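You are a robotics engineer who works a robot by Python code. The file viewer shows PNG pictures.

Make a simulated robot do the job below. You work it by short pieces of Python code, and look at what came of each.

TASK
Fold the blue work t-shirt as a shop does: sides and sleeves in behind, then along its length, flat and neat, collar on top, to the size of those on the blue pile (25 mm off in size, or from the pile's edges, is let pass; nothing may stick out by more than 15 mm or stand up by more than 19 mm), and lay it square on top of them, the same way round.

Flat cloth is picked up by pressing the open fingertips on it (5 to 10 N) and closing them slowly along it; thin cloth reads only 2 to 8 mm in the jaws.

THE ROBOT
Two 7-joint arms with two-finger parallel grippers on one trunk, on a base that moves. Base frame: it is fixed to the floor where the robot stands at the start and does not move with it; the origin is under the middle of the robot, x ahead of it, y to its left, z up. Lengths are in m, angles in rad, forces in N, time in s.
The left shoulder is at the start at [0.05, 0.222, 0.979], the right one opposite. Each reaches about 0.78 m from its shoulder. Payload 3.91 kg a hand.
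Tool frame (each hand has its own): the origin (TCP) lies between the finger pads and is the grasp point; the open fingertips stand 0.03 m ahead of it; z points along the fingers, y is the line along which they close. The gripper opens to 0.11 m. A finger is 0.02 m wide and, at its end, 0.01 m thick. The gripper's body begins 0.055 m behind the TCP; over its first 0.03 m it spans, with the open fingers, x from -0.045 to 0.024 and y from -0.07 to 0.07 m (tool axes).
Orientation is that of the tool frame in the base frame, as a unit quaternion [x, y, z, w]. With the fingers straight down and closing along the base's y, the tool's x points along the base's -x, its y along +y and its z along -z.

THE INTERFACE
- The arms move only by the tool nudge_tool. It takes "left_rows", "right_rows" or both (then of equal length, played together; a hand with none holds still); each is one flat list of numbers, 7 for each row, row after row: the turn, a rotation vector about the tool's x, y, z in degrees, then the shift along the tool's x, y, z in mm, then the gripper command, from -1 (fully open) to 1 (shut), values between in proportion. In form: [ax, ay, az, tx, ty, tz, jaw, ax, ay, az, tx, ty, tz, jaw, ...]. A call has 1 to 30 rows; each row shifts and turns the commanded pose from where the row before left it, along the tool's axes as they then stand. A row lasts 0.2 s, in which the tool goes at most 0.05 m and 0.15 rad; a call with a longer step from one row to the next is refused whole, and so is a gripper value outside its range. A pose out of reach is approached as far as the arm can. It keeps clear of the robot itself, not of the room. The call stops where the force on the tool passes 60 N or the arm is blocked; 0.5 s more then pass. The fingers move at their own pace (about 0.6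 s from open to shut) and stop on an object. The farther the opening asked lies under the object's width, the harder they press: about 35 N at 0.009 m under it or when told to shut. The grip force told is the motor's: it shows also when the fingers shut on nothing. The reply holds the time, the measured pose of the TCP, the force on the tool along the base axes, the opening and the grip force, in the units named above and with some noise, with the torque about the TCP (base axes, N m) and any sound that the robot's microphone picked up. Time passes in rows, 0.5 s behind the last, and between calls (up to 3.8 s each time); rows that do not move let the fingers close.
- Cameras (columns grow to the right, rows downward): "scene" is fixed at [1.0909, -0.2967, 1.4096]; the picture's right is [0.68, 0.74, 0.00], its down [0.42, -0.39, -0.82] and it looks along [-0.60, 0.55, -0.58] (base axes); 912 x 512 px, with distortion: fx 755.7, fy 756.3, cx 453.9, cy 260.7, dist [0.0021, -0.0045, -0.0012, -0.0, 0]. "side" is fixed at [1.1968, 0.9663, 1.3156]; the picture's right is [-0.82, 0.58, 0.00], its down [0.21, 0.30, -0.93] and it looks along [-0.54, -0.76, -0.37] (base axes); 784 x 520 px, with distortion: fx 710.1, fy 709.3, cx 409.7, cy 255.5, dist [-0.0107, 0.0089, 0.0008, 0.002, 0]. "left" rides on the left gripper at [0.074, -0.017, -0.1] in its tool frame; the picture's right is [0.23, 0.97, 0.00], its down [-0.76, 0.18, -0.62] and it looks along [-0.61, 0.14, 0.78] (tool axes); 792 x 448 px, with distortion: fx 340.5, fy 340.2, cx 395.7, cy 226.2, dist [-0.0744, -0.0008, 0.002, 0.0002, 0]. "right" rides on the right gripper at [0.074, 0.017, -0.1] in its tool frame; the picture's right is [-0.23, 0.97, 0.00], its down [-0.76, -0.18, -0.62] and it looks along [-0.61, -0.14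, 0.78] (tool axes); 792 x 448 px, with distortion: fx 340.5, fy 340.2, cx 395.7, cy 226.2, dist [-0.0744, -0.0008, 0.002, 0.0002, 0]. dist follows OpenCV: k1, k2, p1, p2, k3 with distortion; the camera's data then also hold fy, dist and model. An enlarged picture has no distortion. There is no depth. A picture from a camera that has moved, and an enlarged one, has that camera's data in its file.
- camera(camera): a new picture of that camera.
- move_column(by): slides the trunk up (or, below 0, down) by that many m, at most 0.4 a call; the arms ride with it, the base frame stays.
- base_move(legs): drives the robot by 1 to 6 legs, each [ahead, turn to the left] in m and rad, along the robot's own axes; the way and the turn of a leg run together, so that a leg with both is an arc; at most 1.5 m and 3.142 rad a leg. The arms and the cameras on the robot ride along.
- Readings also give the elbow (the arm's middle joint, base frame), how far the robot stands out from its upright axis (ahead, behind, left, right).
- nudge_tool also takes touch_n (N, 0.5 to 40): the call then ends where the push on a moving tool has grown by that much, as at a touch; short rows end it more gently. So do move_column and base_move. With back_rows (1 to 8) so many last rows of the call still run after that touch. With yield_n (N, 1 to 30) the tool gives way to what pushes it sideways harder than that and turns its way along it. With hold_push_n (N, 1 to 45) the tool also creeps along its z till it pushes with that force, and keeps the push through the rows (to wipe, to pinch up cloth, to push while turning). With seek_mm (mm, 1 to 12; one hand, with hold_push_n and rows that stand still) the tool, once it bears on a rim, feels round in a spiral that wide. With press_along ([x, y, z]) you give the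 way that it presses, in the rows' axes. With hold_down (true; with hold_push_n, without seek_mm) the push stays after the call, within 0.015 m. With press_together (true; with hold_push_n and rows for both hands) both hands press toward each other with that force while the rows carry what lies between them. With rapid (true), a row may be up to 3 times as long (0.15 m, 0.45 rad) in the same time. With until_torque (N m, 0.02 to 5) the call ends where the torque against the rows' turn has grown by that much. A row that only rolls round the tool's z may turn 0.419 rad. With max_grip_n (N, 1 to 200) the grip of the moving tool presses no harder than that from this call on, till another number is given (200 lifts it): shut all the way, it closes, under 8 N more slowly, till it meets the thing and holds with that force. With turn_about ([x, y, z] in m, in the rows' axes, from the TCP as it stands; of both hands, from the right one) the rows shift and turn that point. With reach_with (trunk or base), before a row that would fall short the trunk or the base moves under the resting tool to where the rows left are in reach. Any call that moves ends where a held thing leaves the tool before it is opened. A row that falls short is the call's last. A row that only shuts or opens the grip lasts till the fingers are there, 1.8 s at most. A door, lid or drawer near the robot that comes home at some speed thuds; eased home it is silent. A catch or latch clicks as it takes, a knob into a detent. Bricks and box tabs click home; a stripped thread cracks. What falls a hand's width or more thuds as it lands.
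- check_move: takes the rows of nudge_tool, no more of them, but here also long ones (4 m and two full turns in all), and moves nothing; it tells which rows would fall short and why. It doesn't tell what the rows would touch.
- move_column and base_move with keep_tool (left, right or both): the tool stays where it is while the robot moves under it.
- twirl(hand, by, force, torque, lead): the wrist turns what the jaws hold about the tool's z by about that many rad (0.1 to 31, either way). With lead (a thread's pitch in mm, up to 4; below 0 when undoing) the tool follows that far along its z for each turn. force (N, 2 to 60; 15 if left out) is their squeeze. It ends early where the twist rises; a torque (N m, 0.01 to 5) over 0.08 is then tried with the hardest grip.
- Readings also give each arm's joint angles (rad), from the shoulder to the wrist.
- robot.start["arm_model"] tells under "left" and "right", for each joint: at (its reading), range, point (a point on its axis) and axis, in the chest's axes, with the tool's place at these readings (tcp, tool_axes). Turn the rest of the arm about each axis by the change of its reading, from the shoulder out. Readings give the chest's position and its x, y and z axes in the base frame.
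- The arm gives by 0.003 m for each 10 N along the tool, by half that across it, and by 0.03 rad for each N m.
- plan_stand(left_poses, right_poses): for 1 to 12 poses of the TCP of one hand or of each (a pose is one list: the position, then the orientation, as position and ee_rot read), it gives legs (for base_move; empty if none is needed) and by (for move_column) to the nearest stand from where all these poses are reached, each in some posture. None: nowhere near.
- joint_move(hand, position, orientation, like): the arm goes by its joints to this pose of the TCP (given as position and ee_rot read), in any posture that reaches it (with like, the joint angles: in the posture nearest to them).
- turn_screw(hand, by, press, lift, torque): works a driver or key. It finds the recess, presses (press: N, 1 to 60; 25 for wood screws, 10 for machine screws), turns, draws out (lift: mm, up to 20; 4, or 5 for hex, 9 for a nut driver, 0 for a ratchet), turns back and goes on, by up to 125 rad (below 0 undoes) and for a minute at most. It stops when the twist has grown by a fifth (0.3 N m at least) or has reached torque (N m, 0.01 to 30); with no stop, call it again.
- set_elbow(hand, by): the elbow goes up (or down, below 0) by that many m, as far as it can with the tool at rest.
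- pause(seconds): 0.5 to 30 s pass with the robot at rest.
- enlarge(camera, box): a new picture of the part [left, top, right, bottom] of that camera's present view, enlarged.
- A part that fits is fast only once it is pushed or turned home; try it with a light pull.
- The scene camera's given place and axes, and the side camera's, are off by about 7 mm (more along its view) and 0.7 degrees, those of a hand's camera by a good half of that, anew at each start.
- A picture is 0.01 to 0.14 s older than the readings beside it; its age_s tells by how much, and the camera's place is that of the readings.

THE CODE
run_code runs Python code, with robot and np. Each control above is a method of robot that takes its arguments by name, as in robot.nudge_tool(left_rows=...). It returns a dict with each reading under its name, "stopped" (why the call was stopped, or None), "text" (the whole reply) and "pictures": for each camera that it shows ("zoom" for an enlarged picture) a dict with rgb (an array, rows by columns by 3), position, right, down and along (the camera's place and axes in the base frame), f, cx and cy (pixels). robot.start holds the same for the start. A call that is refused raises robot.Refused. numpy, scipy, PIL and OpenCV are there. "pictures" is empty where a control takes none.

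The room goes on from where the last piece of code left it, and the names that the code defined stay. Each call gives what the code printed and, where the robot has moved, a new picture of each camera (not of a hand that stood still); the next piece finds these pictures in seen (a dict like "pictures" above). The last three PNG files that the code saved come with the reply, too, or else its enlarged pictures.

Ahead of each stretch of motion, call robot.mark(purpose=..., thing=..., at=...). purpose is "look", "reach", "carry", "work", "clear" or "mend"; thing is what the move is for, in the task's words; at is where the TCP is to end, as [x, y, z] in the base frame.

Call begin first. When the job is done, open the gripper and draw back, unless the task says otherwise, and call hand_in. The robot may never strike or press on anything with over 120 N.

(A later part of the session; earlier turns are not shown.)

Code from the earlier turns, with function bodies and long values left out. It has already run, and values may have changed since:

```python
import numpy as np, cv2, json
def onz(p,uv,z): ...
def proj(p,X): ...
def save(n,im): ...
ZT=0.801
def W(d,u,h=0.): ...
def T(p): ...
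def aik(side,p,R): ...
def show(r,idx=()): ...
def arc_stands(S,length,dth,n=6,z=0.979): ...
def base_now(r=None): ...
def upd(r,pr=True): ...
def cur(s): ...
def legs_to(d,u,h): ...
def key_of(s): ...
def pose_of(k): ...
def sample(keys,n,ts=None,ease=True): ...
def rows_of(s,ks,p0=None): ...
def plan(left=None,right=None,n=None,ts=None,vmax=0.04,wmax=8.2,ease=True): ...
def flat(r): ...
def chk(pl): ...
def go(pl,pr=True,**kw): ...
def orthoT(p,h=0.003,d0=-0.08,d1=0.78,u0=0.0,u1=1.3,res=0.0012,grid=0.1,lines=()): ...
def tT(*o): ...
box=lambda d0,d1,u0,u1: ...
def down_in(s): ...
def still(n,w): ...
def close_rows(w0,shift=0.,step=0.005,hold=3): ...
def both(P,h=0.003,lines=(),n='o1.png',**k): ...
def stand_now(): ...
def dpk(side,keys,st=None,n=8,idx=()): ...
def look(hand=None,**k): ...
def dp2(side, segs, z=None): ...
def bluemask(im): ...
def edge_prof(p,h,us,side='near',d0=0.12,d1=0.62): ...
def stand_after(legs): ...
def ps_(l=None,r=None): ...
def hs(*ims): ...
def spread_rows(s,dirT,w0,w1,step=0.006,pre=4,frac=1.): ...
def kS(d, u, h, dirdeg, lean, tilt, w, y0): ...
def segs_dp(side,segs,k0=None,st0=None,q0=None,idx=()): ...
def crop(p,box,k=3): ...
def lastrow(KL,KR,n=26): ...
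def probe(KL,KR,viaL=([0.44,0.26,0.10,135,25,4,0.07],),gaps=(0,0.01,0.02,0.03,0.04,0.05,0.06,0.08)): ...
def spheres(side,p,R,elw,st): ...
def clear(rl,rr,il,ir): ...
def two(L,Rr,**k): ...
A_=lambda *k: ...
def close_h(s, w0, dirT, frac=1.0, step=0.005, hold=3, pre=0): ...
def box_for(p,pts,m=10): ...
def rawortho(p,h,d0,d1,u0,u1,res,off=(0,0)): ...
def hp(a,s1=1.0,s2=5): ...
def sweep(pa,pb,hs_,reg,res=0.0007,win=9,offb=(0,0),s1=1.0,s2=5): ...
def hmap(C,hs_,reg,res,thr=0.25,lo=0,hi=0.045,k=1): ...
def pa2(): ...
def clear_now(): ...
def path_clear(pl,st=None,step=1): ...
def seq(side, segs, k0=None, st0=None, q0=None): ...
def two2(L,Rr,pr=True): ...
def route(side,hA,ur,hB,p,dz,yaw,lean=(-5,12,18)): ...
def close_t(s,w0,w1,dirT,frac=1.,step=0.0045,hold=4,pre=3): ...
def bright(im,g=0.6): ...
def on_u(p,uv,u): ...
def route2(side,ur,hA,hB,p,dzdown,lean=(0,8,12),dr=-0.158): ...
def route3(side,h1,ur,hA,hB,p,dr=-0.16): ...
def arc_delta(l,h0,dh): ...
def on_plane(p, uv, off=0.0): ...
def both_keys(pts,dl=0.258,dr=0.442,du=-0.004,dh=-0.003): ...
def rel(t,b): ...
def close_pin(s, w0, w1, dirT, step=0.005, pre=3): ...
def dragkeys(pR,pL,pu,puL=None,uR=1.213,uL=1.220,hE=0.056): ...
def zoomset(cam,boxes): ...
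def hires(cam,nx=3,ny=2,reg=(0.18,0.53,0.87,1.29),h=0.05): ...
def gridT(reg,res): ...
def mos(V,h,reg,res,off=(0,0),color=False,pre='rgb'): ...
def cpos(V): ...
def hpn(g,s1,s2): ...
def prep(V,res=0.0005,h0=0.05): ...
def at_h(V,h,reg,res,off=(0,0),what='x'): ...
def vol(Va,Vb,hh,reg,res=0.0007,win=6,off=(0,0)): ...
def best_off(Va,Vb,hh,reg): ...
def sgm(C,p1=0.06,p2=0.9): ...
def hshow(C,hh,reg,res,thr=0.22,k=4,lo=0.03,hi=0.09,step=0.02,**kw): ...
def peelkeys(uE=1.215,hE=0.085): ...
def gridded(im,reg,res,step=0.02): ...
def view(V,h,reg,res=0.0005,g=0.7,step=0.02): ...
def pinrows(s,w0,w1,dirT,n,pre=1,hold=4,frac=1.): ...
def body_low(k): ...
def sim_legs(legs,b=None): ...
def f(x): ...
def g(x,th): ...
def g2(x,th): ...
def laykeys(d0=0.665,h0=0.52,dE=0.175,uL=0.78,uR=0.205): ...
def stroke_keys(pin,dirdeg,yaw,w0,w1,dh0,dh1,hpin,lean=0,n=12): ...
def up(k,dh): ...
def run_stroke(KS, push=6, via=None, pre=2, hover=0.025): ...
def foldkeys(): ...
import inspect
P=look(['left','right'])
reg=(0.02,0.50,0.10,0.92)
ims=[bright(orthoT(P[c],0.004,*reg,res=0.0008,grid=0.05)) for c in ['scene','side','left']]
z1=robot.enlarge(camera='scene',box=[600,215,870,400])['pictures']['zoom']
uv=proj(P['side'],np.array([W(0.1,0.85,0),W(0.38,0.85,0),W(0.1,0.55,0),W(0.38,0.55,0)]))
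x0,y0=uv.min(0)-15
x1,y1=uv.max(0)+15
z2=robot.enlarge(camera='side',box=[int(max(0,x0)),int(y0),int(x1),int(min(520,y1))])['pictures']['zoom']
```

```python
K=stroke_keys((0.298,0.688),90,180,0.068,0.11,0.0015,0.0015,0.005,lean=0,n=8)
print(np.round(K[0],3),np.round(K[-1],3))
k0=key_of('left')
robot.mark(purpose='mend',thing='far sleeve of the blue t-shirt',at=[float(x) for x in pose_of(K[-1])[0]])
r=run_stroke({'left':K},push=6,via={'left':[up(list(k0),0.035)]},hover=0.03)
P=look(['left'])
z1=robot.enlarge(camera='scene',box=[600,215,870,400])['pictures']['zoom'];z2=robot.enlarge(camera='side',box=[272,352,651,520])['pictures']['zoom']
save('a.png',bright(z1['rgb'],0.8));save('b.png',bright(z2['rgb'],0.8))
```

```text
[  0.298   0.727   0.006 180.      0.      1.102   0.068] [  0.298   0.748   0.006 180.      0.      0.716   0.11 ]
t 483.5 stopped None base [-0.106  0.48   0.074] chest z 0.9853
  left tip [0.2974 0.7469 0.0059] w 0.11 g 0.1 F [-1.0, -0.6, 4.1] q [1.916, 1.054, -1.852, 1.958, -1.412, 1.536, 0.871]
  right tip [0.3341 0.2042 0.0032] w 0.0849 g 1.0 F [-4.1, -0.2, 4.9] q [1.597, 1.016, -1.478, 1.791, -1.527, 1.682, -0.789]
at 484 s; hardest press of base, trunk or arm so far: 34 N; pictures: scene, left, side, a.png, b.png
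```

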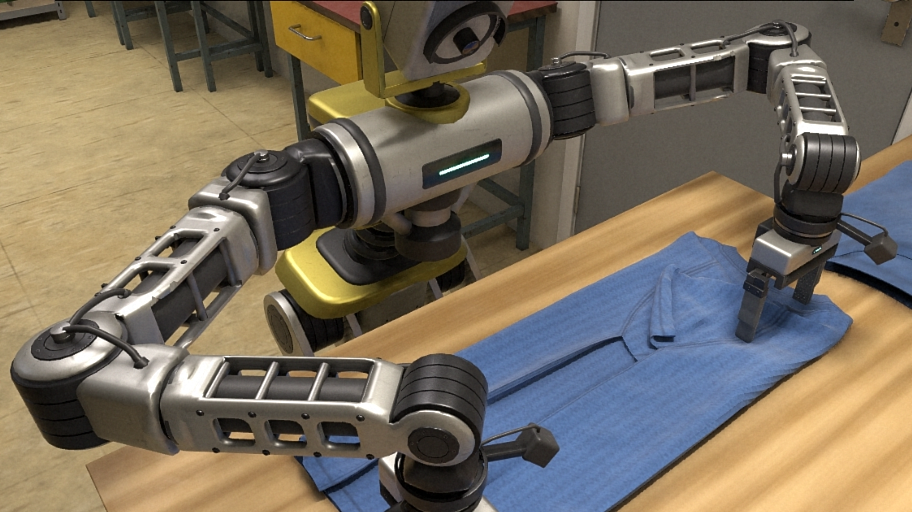

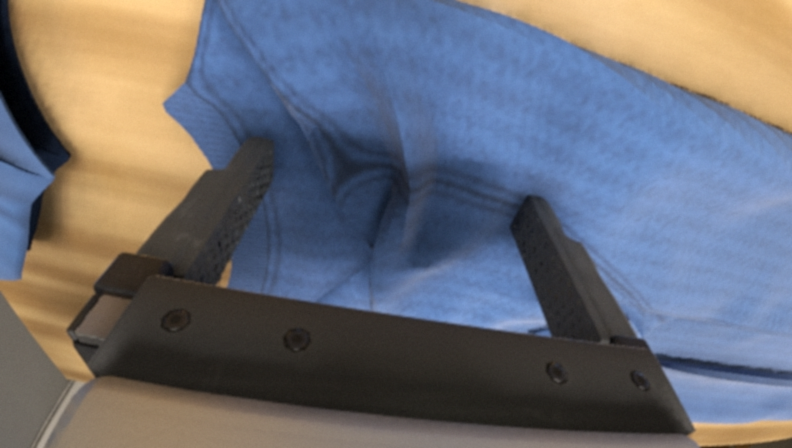

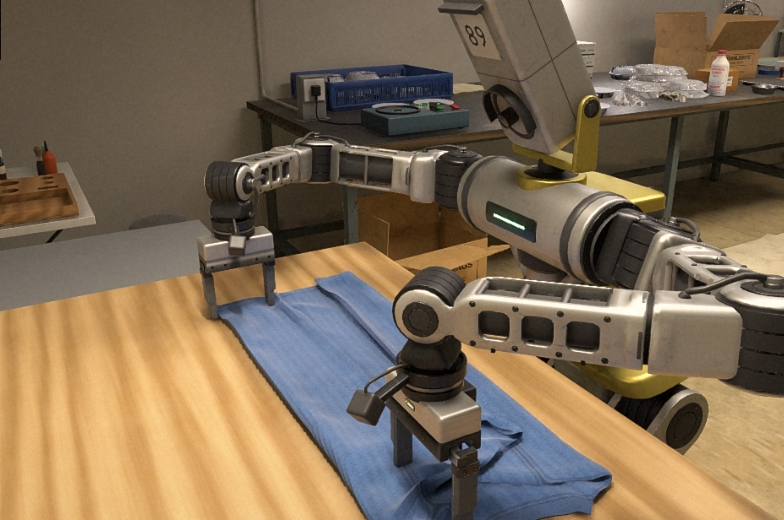

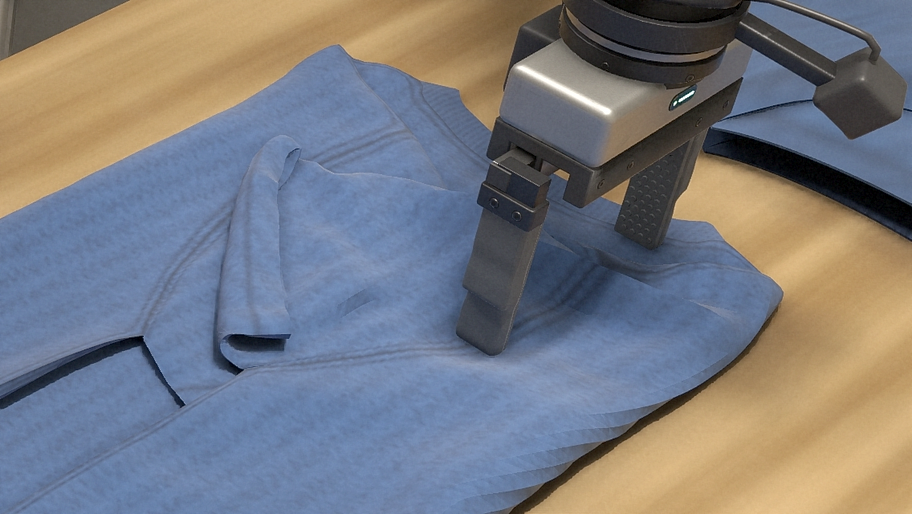

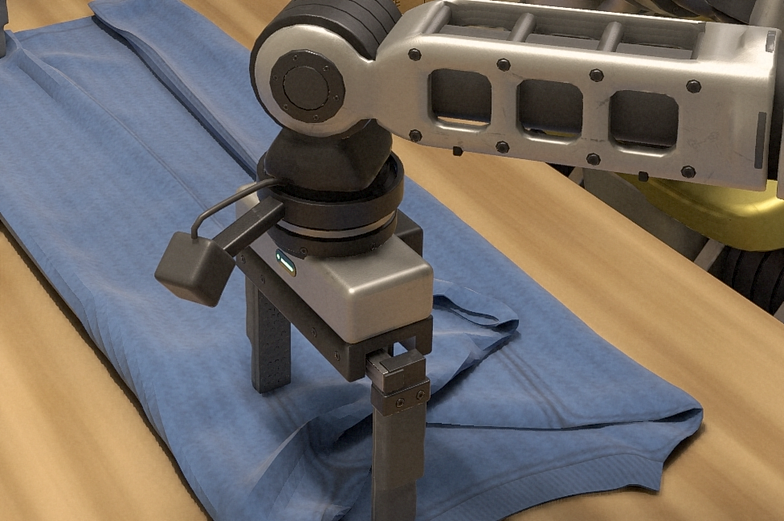

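```python
def pt(p,uv,h): return np.round(T(onz(p,uv,ZT+h)),4)
for nm,uv,h in [('roll free lower',(289,335),0.016),('roll free mid',(279,245),0.016),('roll free upper',(300,150),0.016),('roll outer lower',(220,345),0.01),('roll outer mid',(232,225),0.01),('roll outer upper',(270,140),0.014),('sleeve top edge a',(330,170),0.008),('b',(450,192),0.01),('pin',(483,350),0.005)]:
    print(nm,pt(z1,uv,h))
reg=(0.08,0.40,0.54,0.88)
a=gridded(bright(orthoT(z1,0.008,*reg,res=0.0005,grid=0),0.8),reg,0.0005,0.02)
b=gridded(bright(orthoT(z2,0.008,*reg,res=0.0005,grid=0),0.8),reg,0.0005,0.02)
c=gridded(bright(orthoT(P['left'],0.008,*reg,res=0.0005,grid=0),0.8),reg,0.0005,0.02)
save('a.png',a);save('b.png',b);save('c.png',c)
```

```text
roll free lower [0.2438 0.618  0.016 ]
roll free mid [0.2005 0.6636 0.016 ]
roll free upper [0.1585 0.7298 0.016 ]
roll outer lower [0.2262 0.5954 0.01  ]
roll outer mid [0.1733 0.6648 0.01  ]
roll outer upper [0.1427 0.7273 0.014 ]
sleeve top edge a [0.1716 0.7382 0.008 ]
b [0.2187 0.7668 0.01  ]
pin [0.2938 0.6887 0.005 ]
at 484 s; hardest press of base, trunk or arm so far: 34 N; pictures: a.png, b.png, c.png
```

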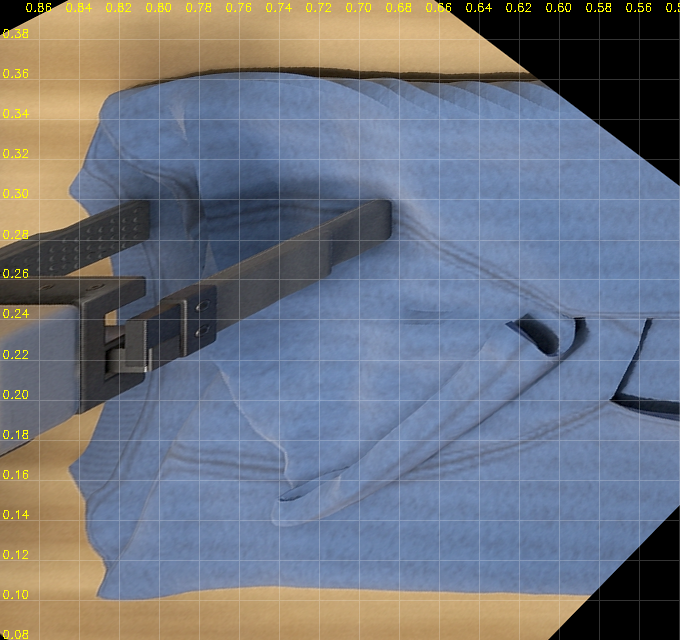

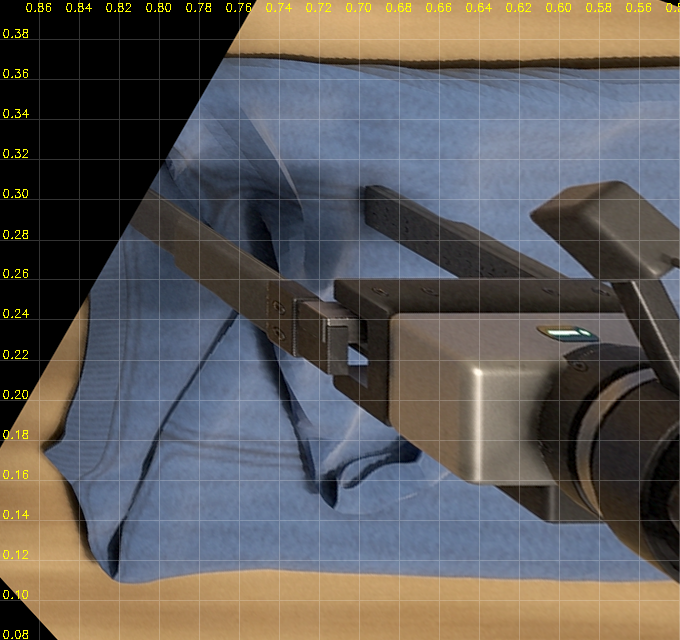

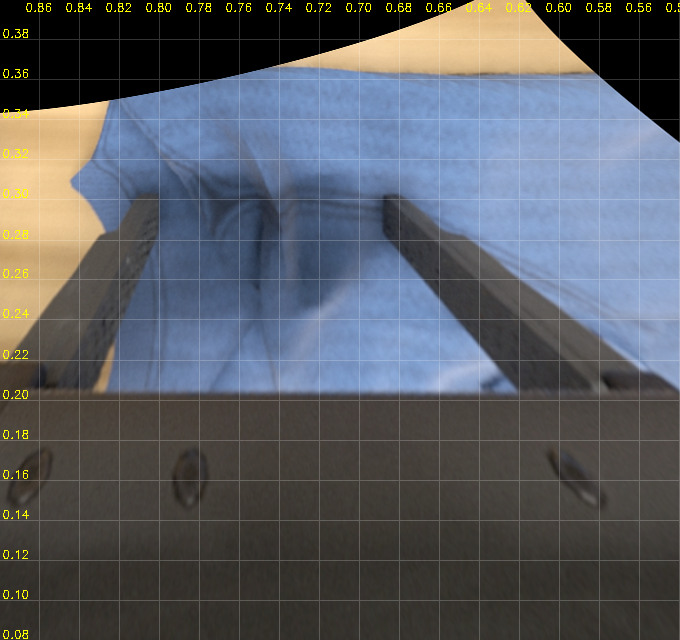

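```python
k0=key_of('left')
kp=[0.316,0.790,0.006,180,0,0,0.0]
pl=plan(left=[up(list(k0),0.025),[0.310,0.775,0.035,180,0,0,0.02],[0.316,0.790,0.022,180,0,0,0.0],kp],ts=[0,0.22,0.55,0.75,1],n=10)
print(chk(pl))
robot.mark(purpose='mend',thing='far shoulder of the blue t-shirt',at=[float(x) for x in pose_of(kp)[0]])
r=go(pl,pr=False)
r=robot.nudge_tool(left_rows=still(4,0.0),hold_push_n=10,press_along=[float(x) for x in down_in('left')],hold_down=True);upd(r)
z1=robot.enlarge(camera='scene',box=[600,215,870,400])['pictures']['zoom'];z2=robot.enlarge(camera='side',box=[272,352,651,520])['pictures']['zoom']
save('a.png',bright(z1['rgb'],0.8));save('b.png',bright(z2['rgb'],0.8))
```

```text
check 10 every row is in reach
every row is in reach
t 486.9 stopped None base [-0.106  0.48   0.074] chest z 0.9854
  left tip [0.3156 0.7921 0.003 ] w 0.0 g 26.1 F [-1.5, 2.3, 11.1] q [1.887, 1.112, -1.838, 1.845, -1.44, 1.559, 0.714]
  right tip [0.334  0.2042 0.0033] w 0.0849 g 1.1 F [-3.7, 0.0, 4.7] q [1.597, 1.016, -1.478, 1.791, -1.529, 1.682, -0.789]
at 487 s; hardest press of base, trunk or arm so far: 34 N; pictures: scene, left, side, a.png, b.png
```

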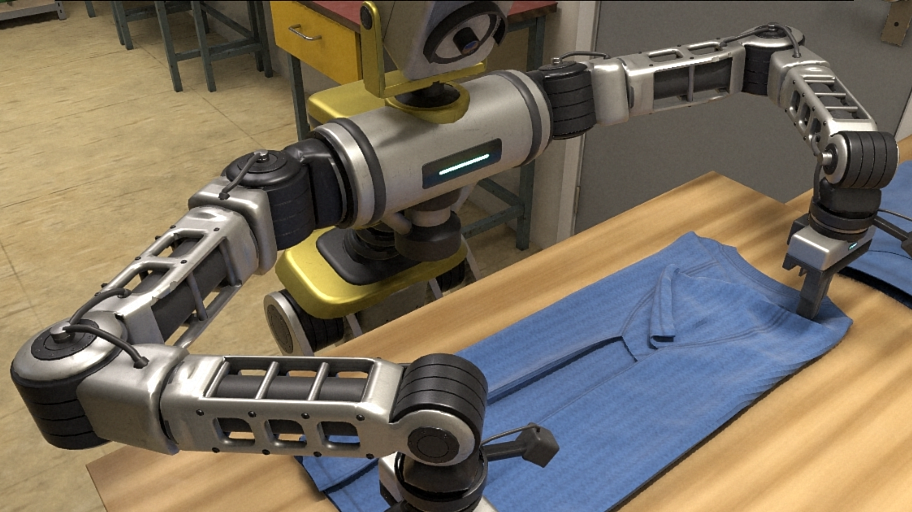

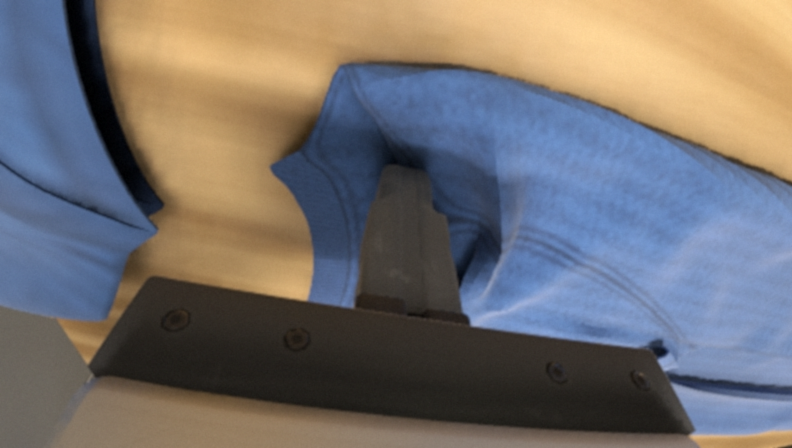

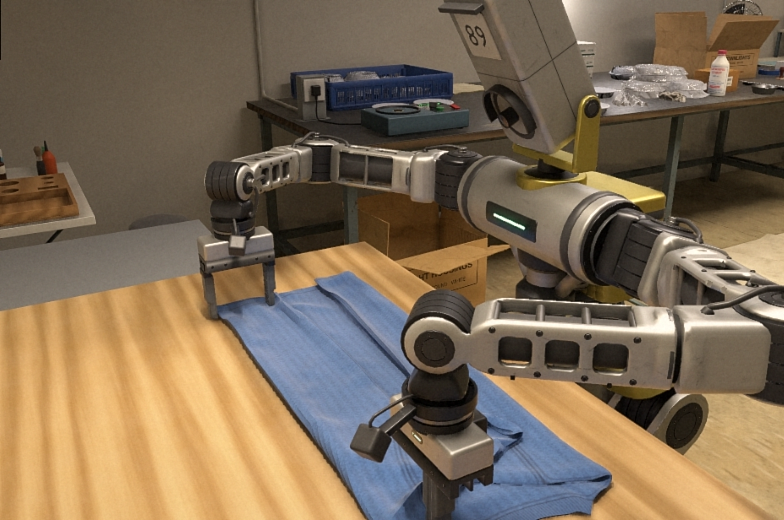

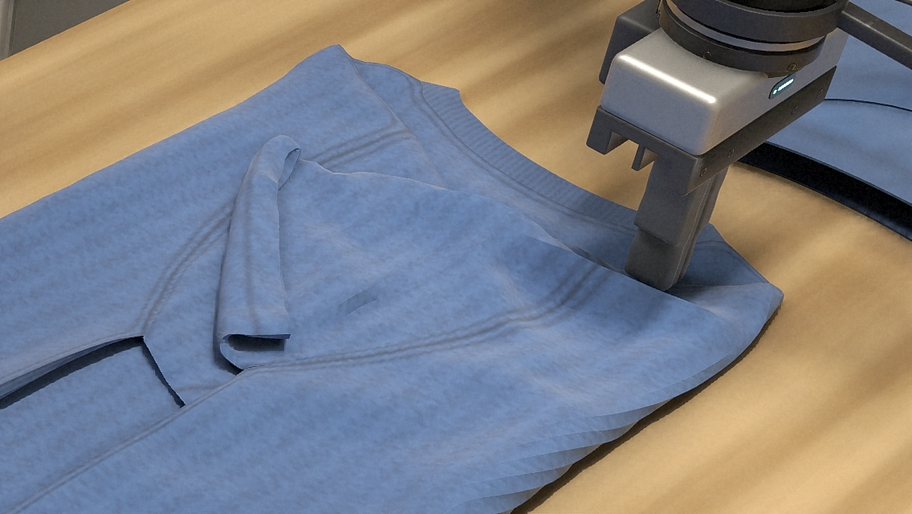

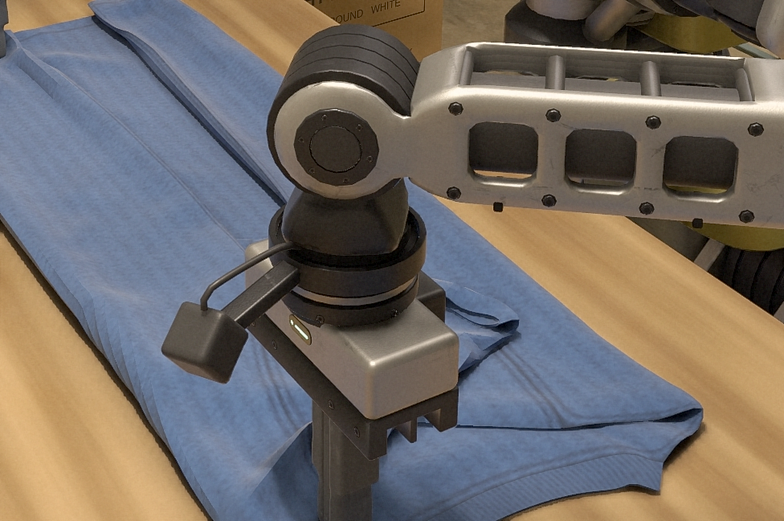

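```python
k0=key_of('right');k1=np.array(k0);k1[1]-=0.025
ks=[k0+(k1-k0)*f for f in np.linspace(0,1,8)[1:]]
rows=still(1,0.085)+flat(rows_of('right',ks))+still(1,0.085)
robot.mark(purpose='mend',thing='far side of the blue t-shirt',at=[float(x) for x in pose_of(k1)[0]])
r=robot.nudge_tool(right_rows=rows,hold_push_n=6,press_along=[float(x) for x in down_in('right')]);upd(r)
z1=robot.enlarge(camera='scene',box=[600,215,870,400])['pictures']['zoom'];z2=robot.enlarge(camera='side',box=[180,255,400,400])['pictures']['zoom']
save('a.png',bright(z1['rgb'],0.8));save('b.png',bright(z2['rgb'],0.8))
P=look(['left','right']);save('c.png',bright(P['left']['rgb'],0.8))
```

```text
t 489.2 stopped None base [-0.106  0.48   0.074] chest z 0.9853
  left tip [0.3156 0.7922 0.003 ] w 0.0 g 26.7 F [-1.5, 1.9, 10.7] q [1.887, 1.114, -1.838, 1.845, -1.44, 1.559, 0.714]
  right tip [0.3348 0.1806 0.0031] w 0.0846 g 0.0 F [-1.9, 5.2, 5.8] q [1.59, 1.066, -1.471, 1.766, -1.531, 1.682, -0.862]
at 489 s; hardest press of base, trunk or arm so far: 34 N; pictures: scene, right, side, a.png, b.png, c.png
```

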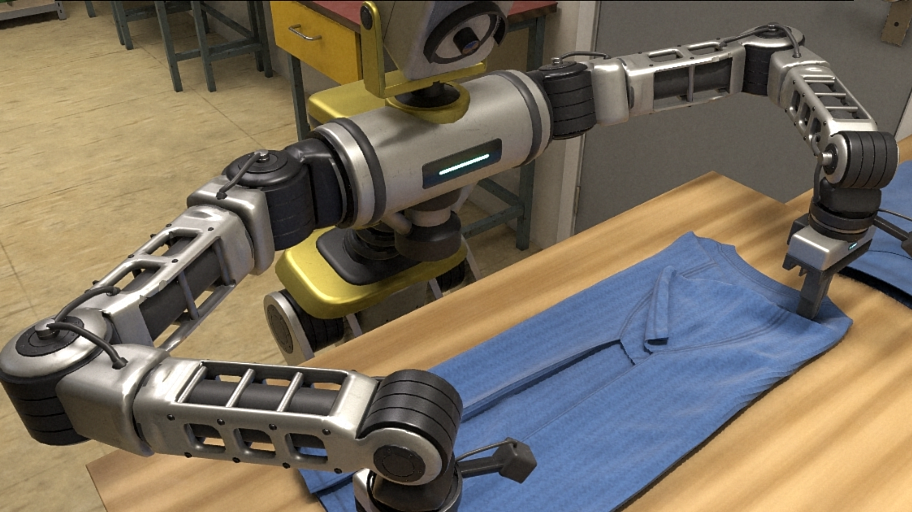

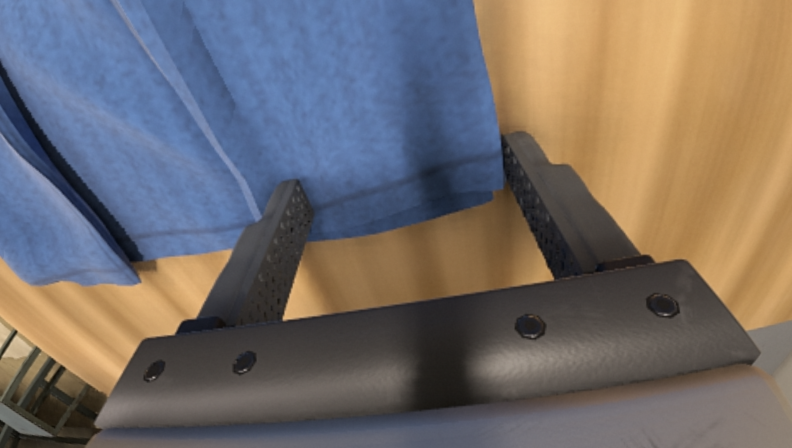

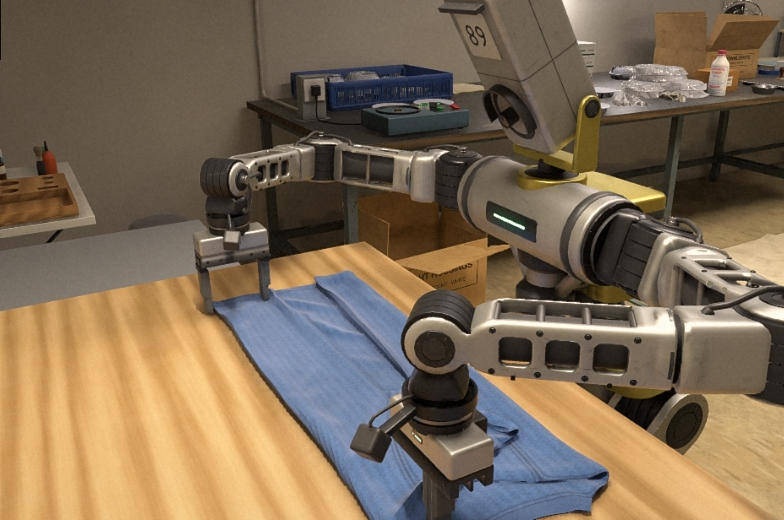

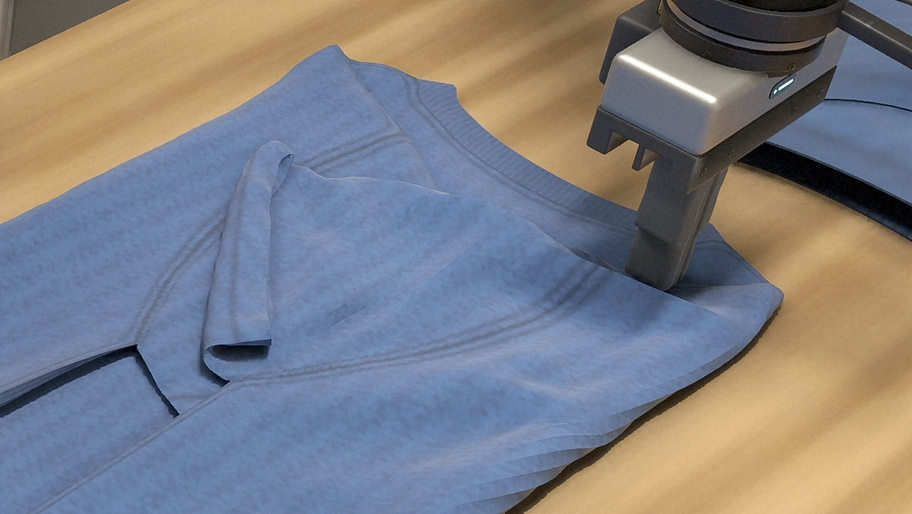

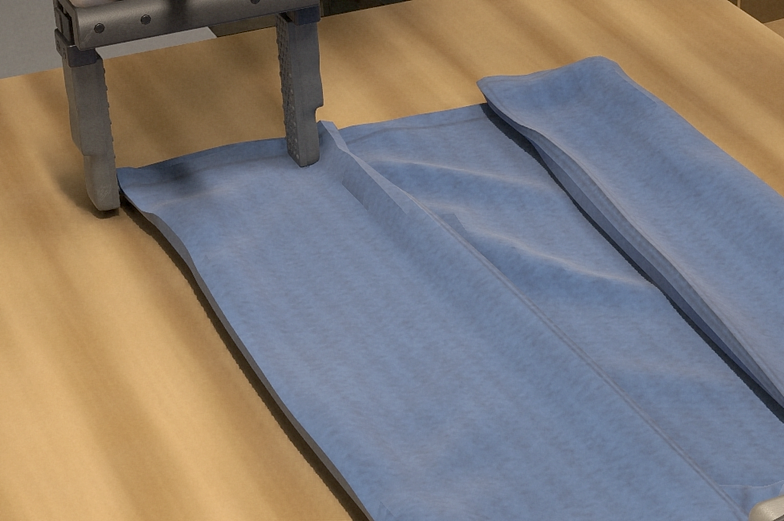

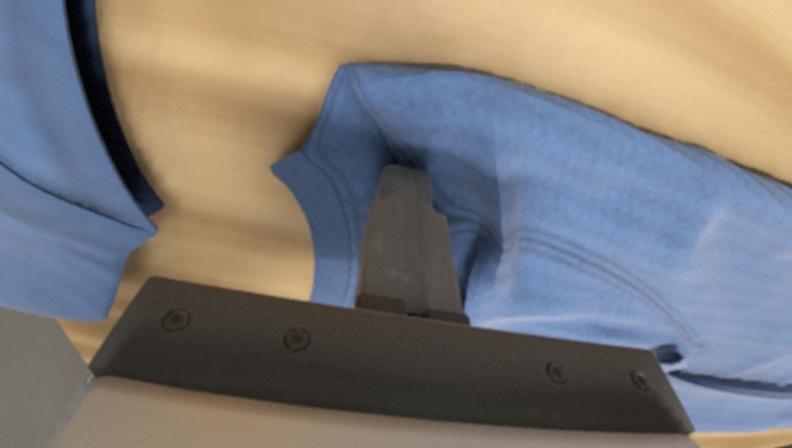

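```python
for nm,uv,h in [('roll free lower',(270,343),0.016),('roll free mid',(271,245),0.016),('roll free upper',(294,156),0.018),('roll outer lower',(203,352),0.012),('roll outer mid',(222,240),0.012),('roll outer upper',(268,145),0.016),('sleeve top edge a',(330,177),0.008),('b',(450,195),0.01),('armpit',(232,383),0.007)]:
    print(nm,pt(z1,uv,h))
z3=robot.enlarge(camera='side',box=[420,390,600,510])['pictures']['zoom']
z4=robot.enlarge(camera='left',box=[380,140,720,380])['pictures']['zoom']
z5=robot.enlarge(camera='scene',box=[630,245,750,375])['pictures']['zoom']
save('a.png',bright(z3['rgb'],0.7));save('b.png',bright(z4['rgb'],0.8));save('c.png',bright(z5['rgb'],0.8))
```

```text
roll free lower [0.2422 0.6074 0.016 ]
roll free mid [0.1983 0.6607 0.016 ]
roll free upper [0.1615 0.7212 0.018 ]
roll outer lower [0.2261 0.5841 0.012 ]
roll outer mid [0.1795 0.6502 0.012 ]
roll outer upper [0.1465 0.7208 0.016 ]
sleeve top edge a [0.1752 0.7336 0.008 ]
b [0.2202 0.7649 0.01  ]
armpit [0.2435 0.5836 0.007 ]
at 489 s; hardest press of base, trunk or arm so far: 34 N; pictures: a.png, b.png, c.png
```

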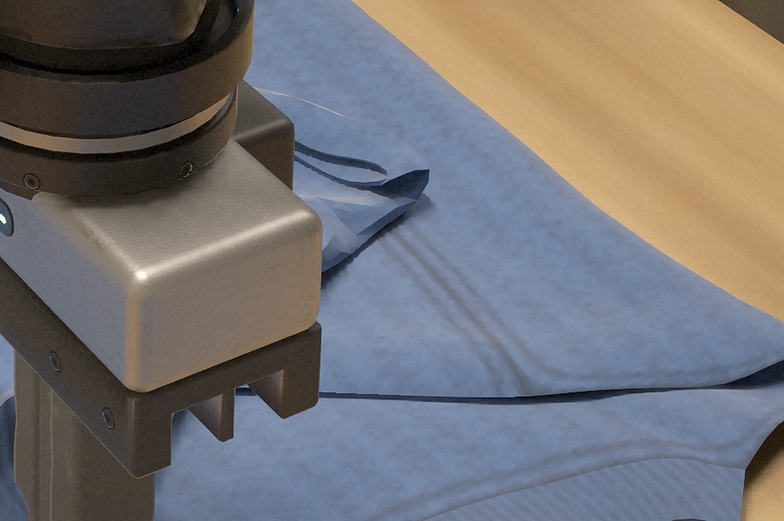

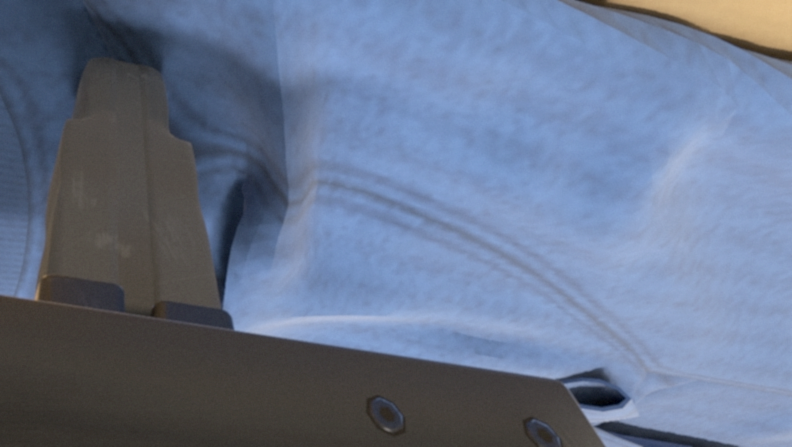

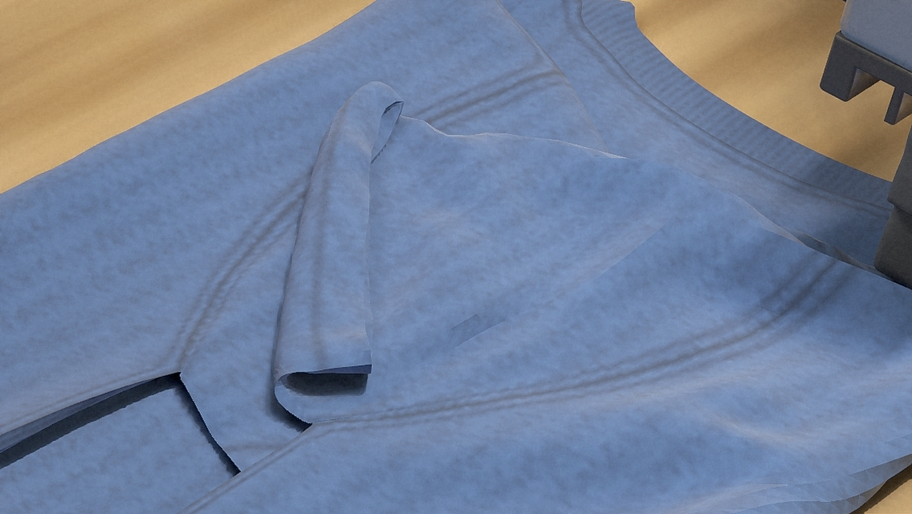

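```python
k0=key_of('left')
c=np.array([np.cos(np.radians(217)),np.sin(np.radians(217))]);p0=np.array([0.202,0.664])
def ks_(s,h,w=0.06): p=p0+c*s;return [p[0],p[1],h,217,0,0,w]
pl=plan(left=[up(list(k0),0.03),ks_(-0.04,0.04),ks_(-0.03,0.011)],ts=[0,0.22,0.7,1],n=11)
print(chk(pl),path_clear(pl)[-1])
robot.mark(purpose='mend',thing='cuff of the far sleeve',at=[float(x) for x in pose_of(ks_(0.075,0.009))[0]])
r=go(pl,pr=True)
pl=plan(left=[ks_(-0.015,0.0095),ks_(0.03,0.009),ks_(0.072,0.008),ks_(0.085,0.035)],ts=[0,0.12,0.48,0.82,1],n=16)
r=go(pl)
z1=robot.enlarge(camera='scene',box=[600,215,870,400])['pictures']['zoom'];z2=robot.enlarge(camera='side',box=[272,352,651,520])['pictures']['zoom']
save('a.png',bright(z1['rgb'],0.8));save('b.png',bright(z2['rgb'],0.8))
```

```text
check 11 every row is in reach
every row is in reach (0.334, 'upper-upper')
Traceback (most recent call last):
  File "code233", line 7, in <module>
    r=go(pl,pr=True)
  File "code17", line 31, in go
    r=robot.nudge_tool(**{s+'_rows':flat(r) for s,r in pl['rows'].items()},**kw)
Refused: row 5 steps farther than a row can; nothing moved
at 489 s; hardest press of base, trunk or arm so far: 34 N; pictures: scene, side
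```

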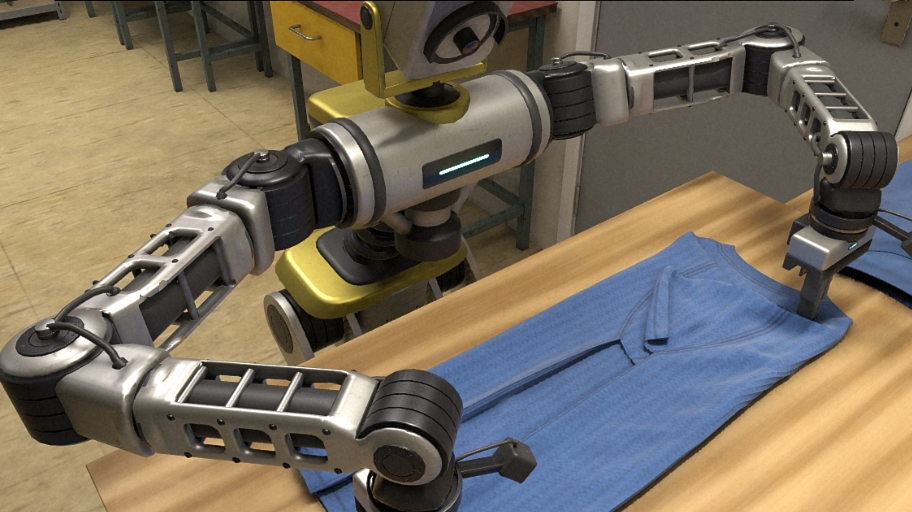

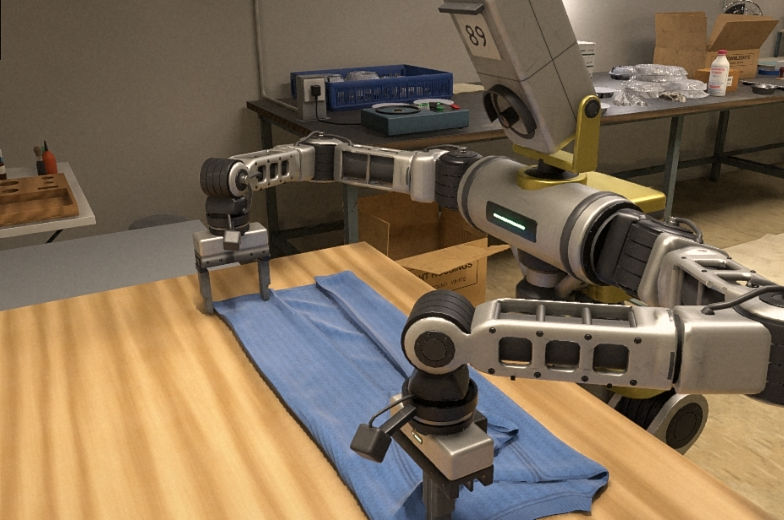

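```python
pl=plan(left=[up(list(k0),0.03),ks_(-0.04,0.04),ks_(-0.028,0.0135)],ts=[0,0.2,0.72,1])
print(chk(pl),pl['n'])
r=go(pl,pr=True)
z1=robot.enlarge(camera='scene',box=[600,215,870,400])['pictures']['zoom'];z2=robot.enlarge(camera='side',box=[272,352,651,520])['pictures']['zoom']
save('a.png',bright(z1['rgb'],0.8));save('b.png',bright(z2['rgb'],0.8))
```

```text
check 17 every row is in reach
every row is in reach 17
t 493.0 stopped None base [-0.106  0.48   0.074] chest z 0.9852
  left tip [0.2242 0.681  0.0088] w 0.0595 g 0.0 F [0.8, 1.9, 0.6] q [1.95, 0.995, -1.819, 2.258, -1.37, 1.506, 1.871]
  right tip [0.335  0.1806 0.0031] w 0.0849 g 0.4 F [-2.3, 4.7, 6.1] q [1.59, 1.066, -1.471, 1.766, -1.529, 1.682, -0.864]
at 493 s; hardest press of base, trunk or arm so far: 34 N; pictures: scene, left, side, a.png, b.png
```

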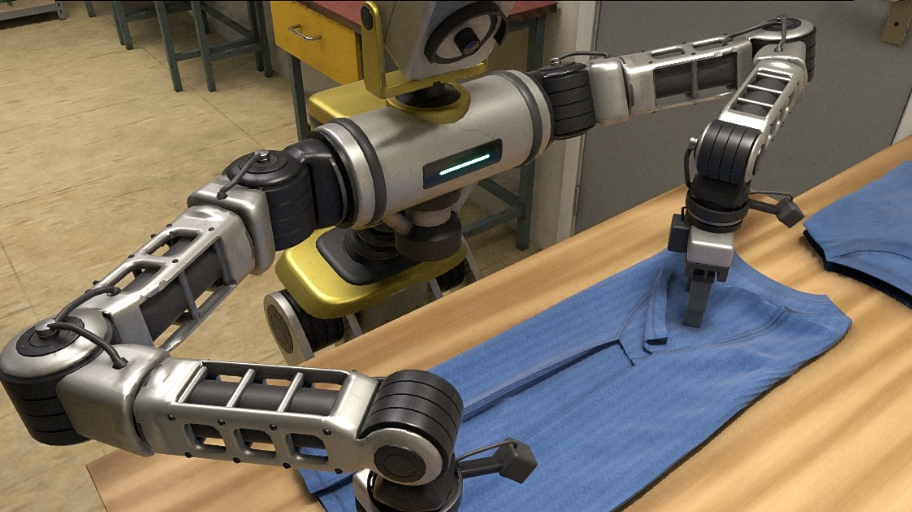

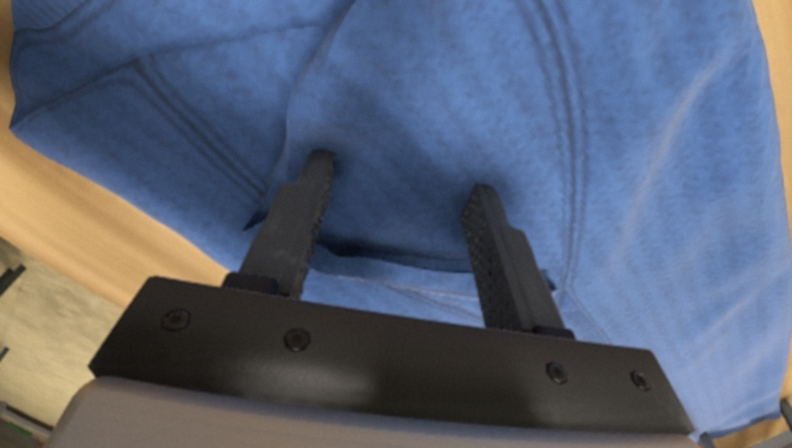

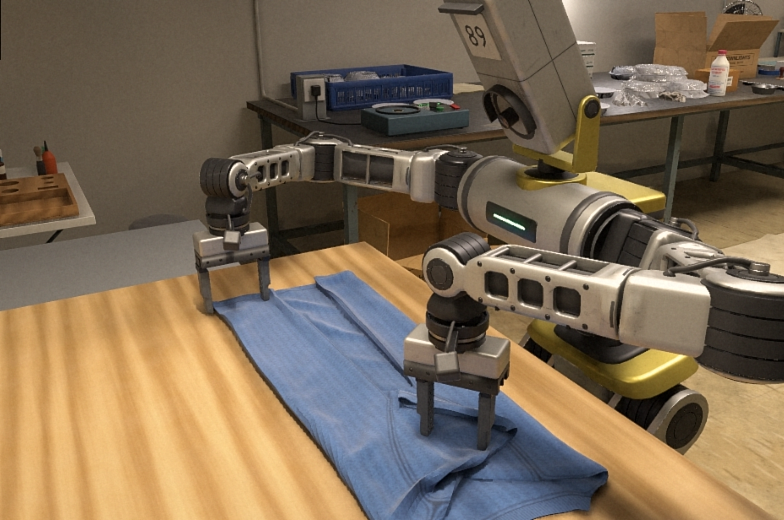

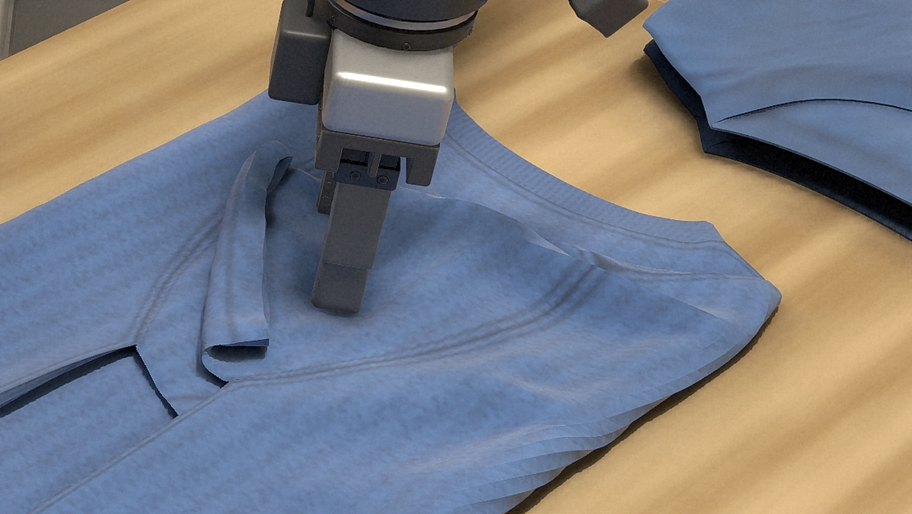

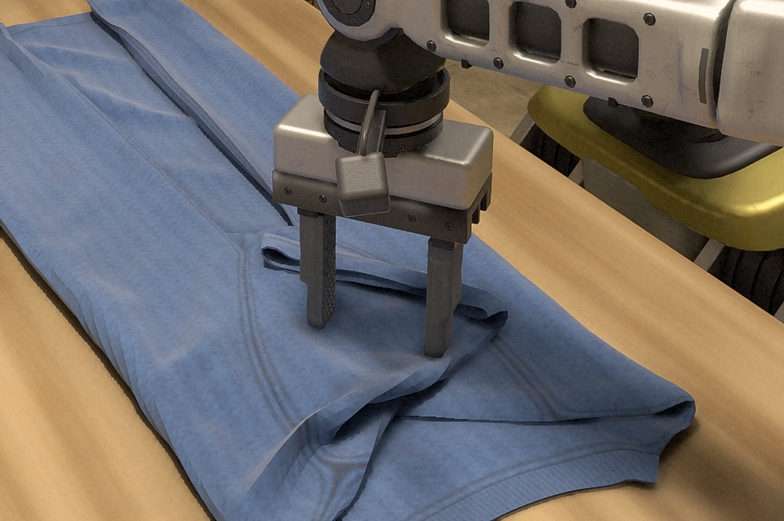

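```python
pl=plan(left=[ks_(0.02,0.0092),ks_(0.072,0.008),ks_(0.083,0.04)],ts=[0,0.4,0.8,1],n=15)
print(chk(pl))
r=go(pl)
z1=robot.enlarge(camera='scene',box=[600,215,870,400])['pictures']['zoom'];z2=robot.enlarge(camera='side',box=[272,352,651,520])['pictures']['zoom']
save('a.png',bright(z1['rgb'],0.8));save('b.png',bright(z2['rgb'],0.8))
```

```text
check 15 every row is in reach
every row is in reach
t 496.5 stopped None base [-0.106  0.48   0.074] chest z 0.9859
  left tip [0.1354 0.6135 0.04  ] w 0.0598 g 0.1 F [0.1, 1.6, 0.3] q [2.049, 0.784, -1.677, 2.484, -1.173, 1.454, 2.299]
  right tip [0.3351 0.1804 0.0031] w 0.0849 g 0.4 F [-2.4, 4.3, 6.2] q [1.59, 1.068, -1.471, 1.768, -1.531, 1.682, -0.864]
at 497 s; hardest press of base, trunk or arm so far: 34 N; pictures: scene, left, side, a.png, b.png
```

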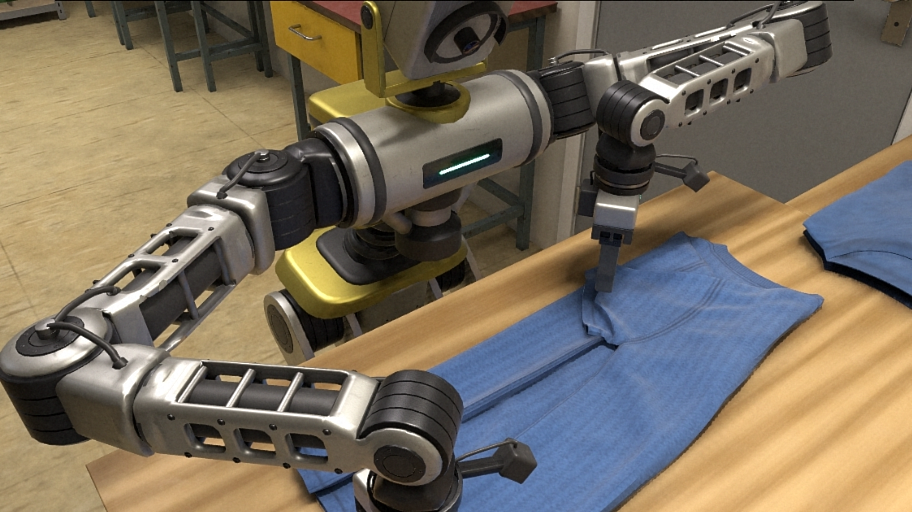

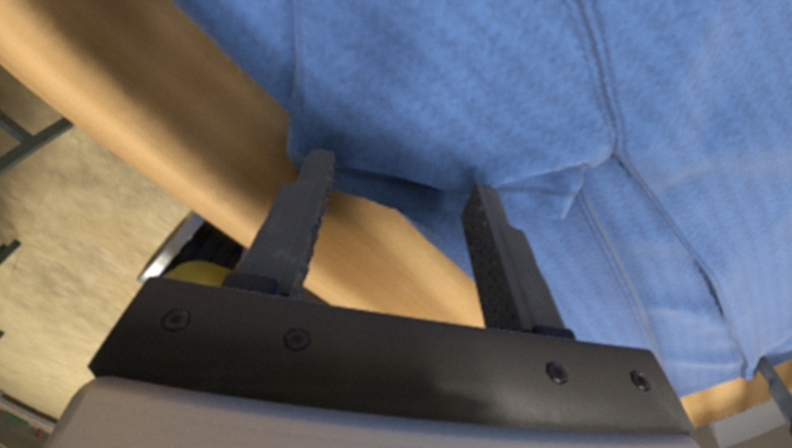

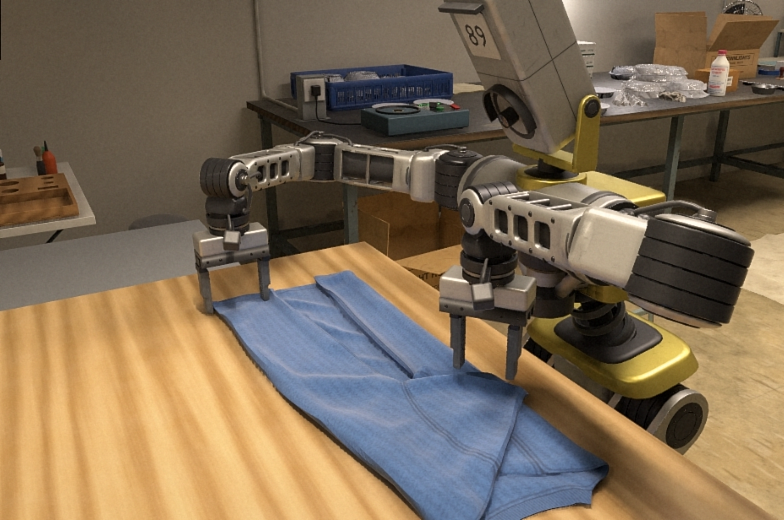

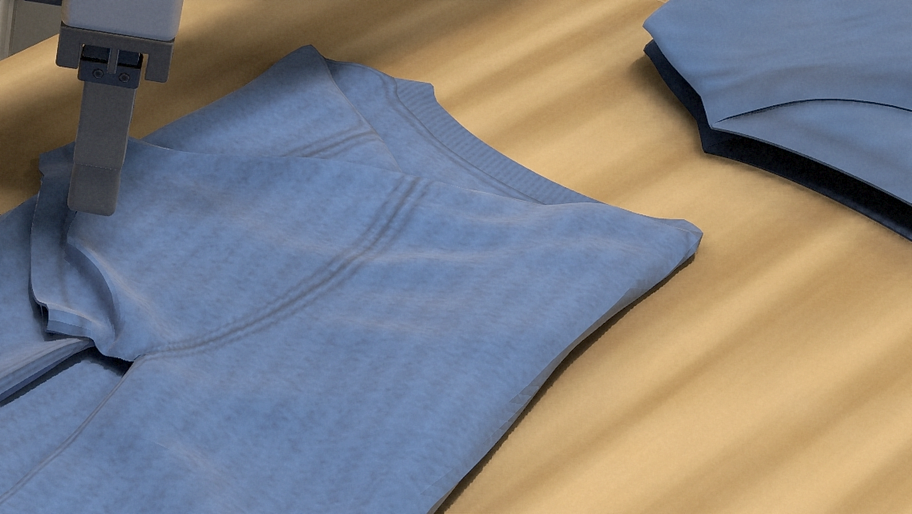

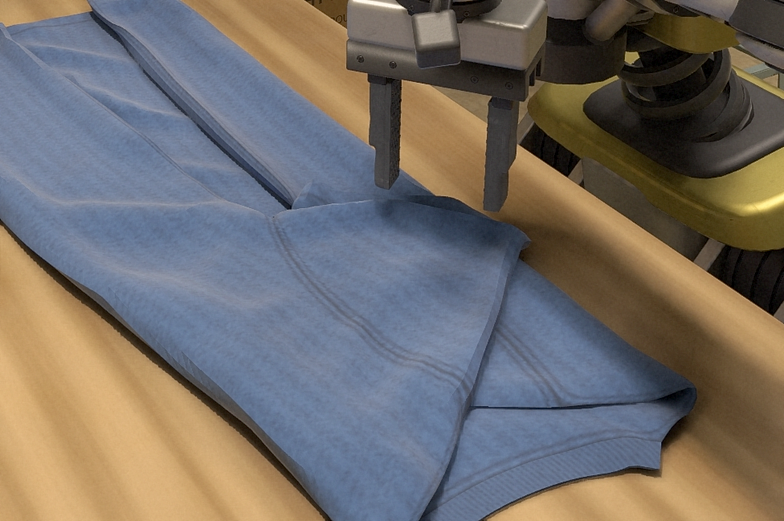

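```python
P=look(['left'])
reg=(0.02,0.44,0.10,0.90)
ims=[bright(orthoT(P[c],0.004,*reg,res=0.0008,grid=0.05),0.8) for c in ['scene','side']]
save('a.png',np.vstack(ims))
z5=robot.enlarge(camera='scene',box=[555,245,675,365])['pictures']['zoom']
z4=robot.enlarge(camera='left',box=[250,60,650,290])['pictures']['zoom']
save('b.png',bright(z4['rgb'],0.8));save('c.png',bright(z5['rgb'],0.7))
```

```text
at 497 s; hardest press of base, trunk or arm so far: 34 N; pictures: a.png, b.png, c.png
```

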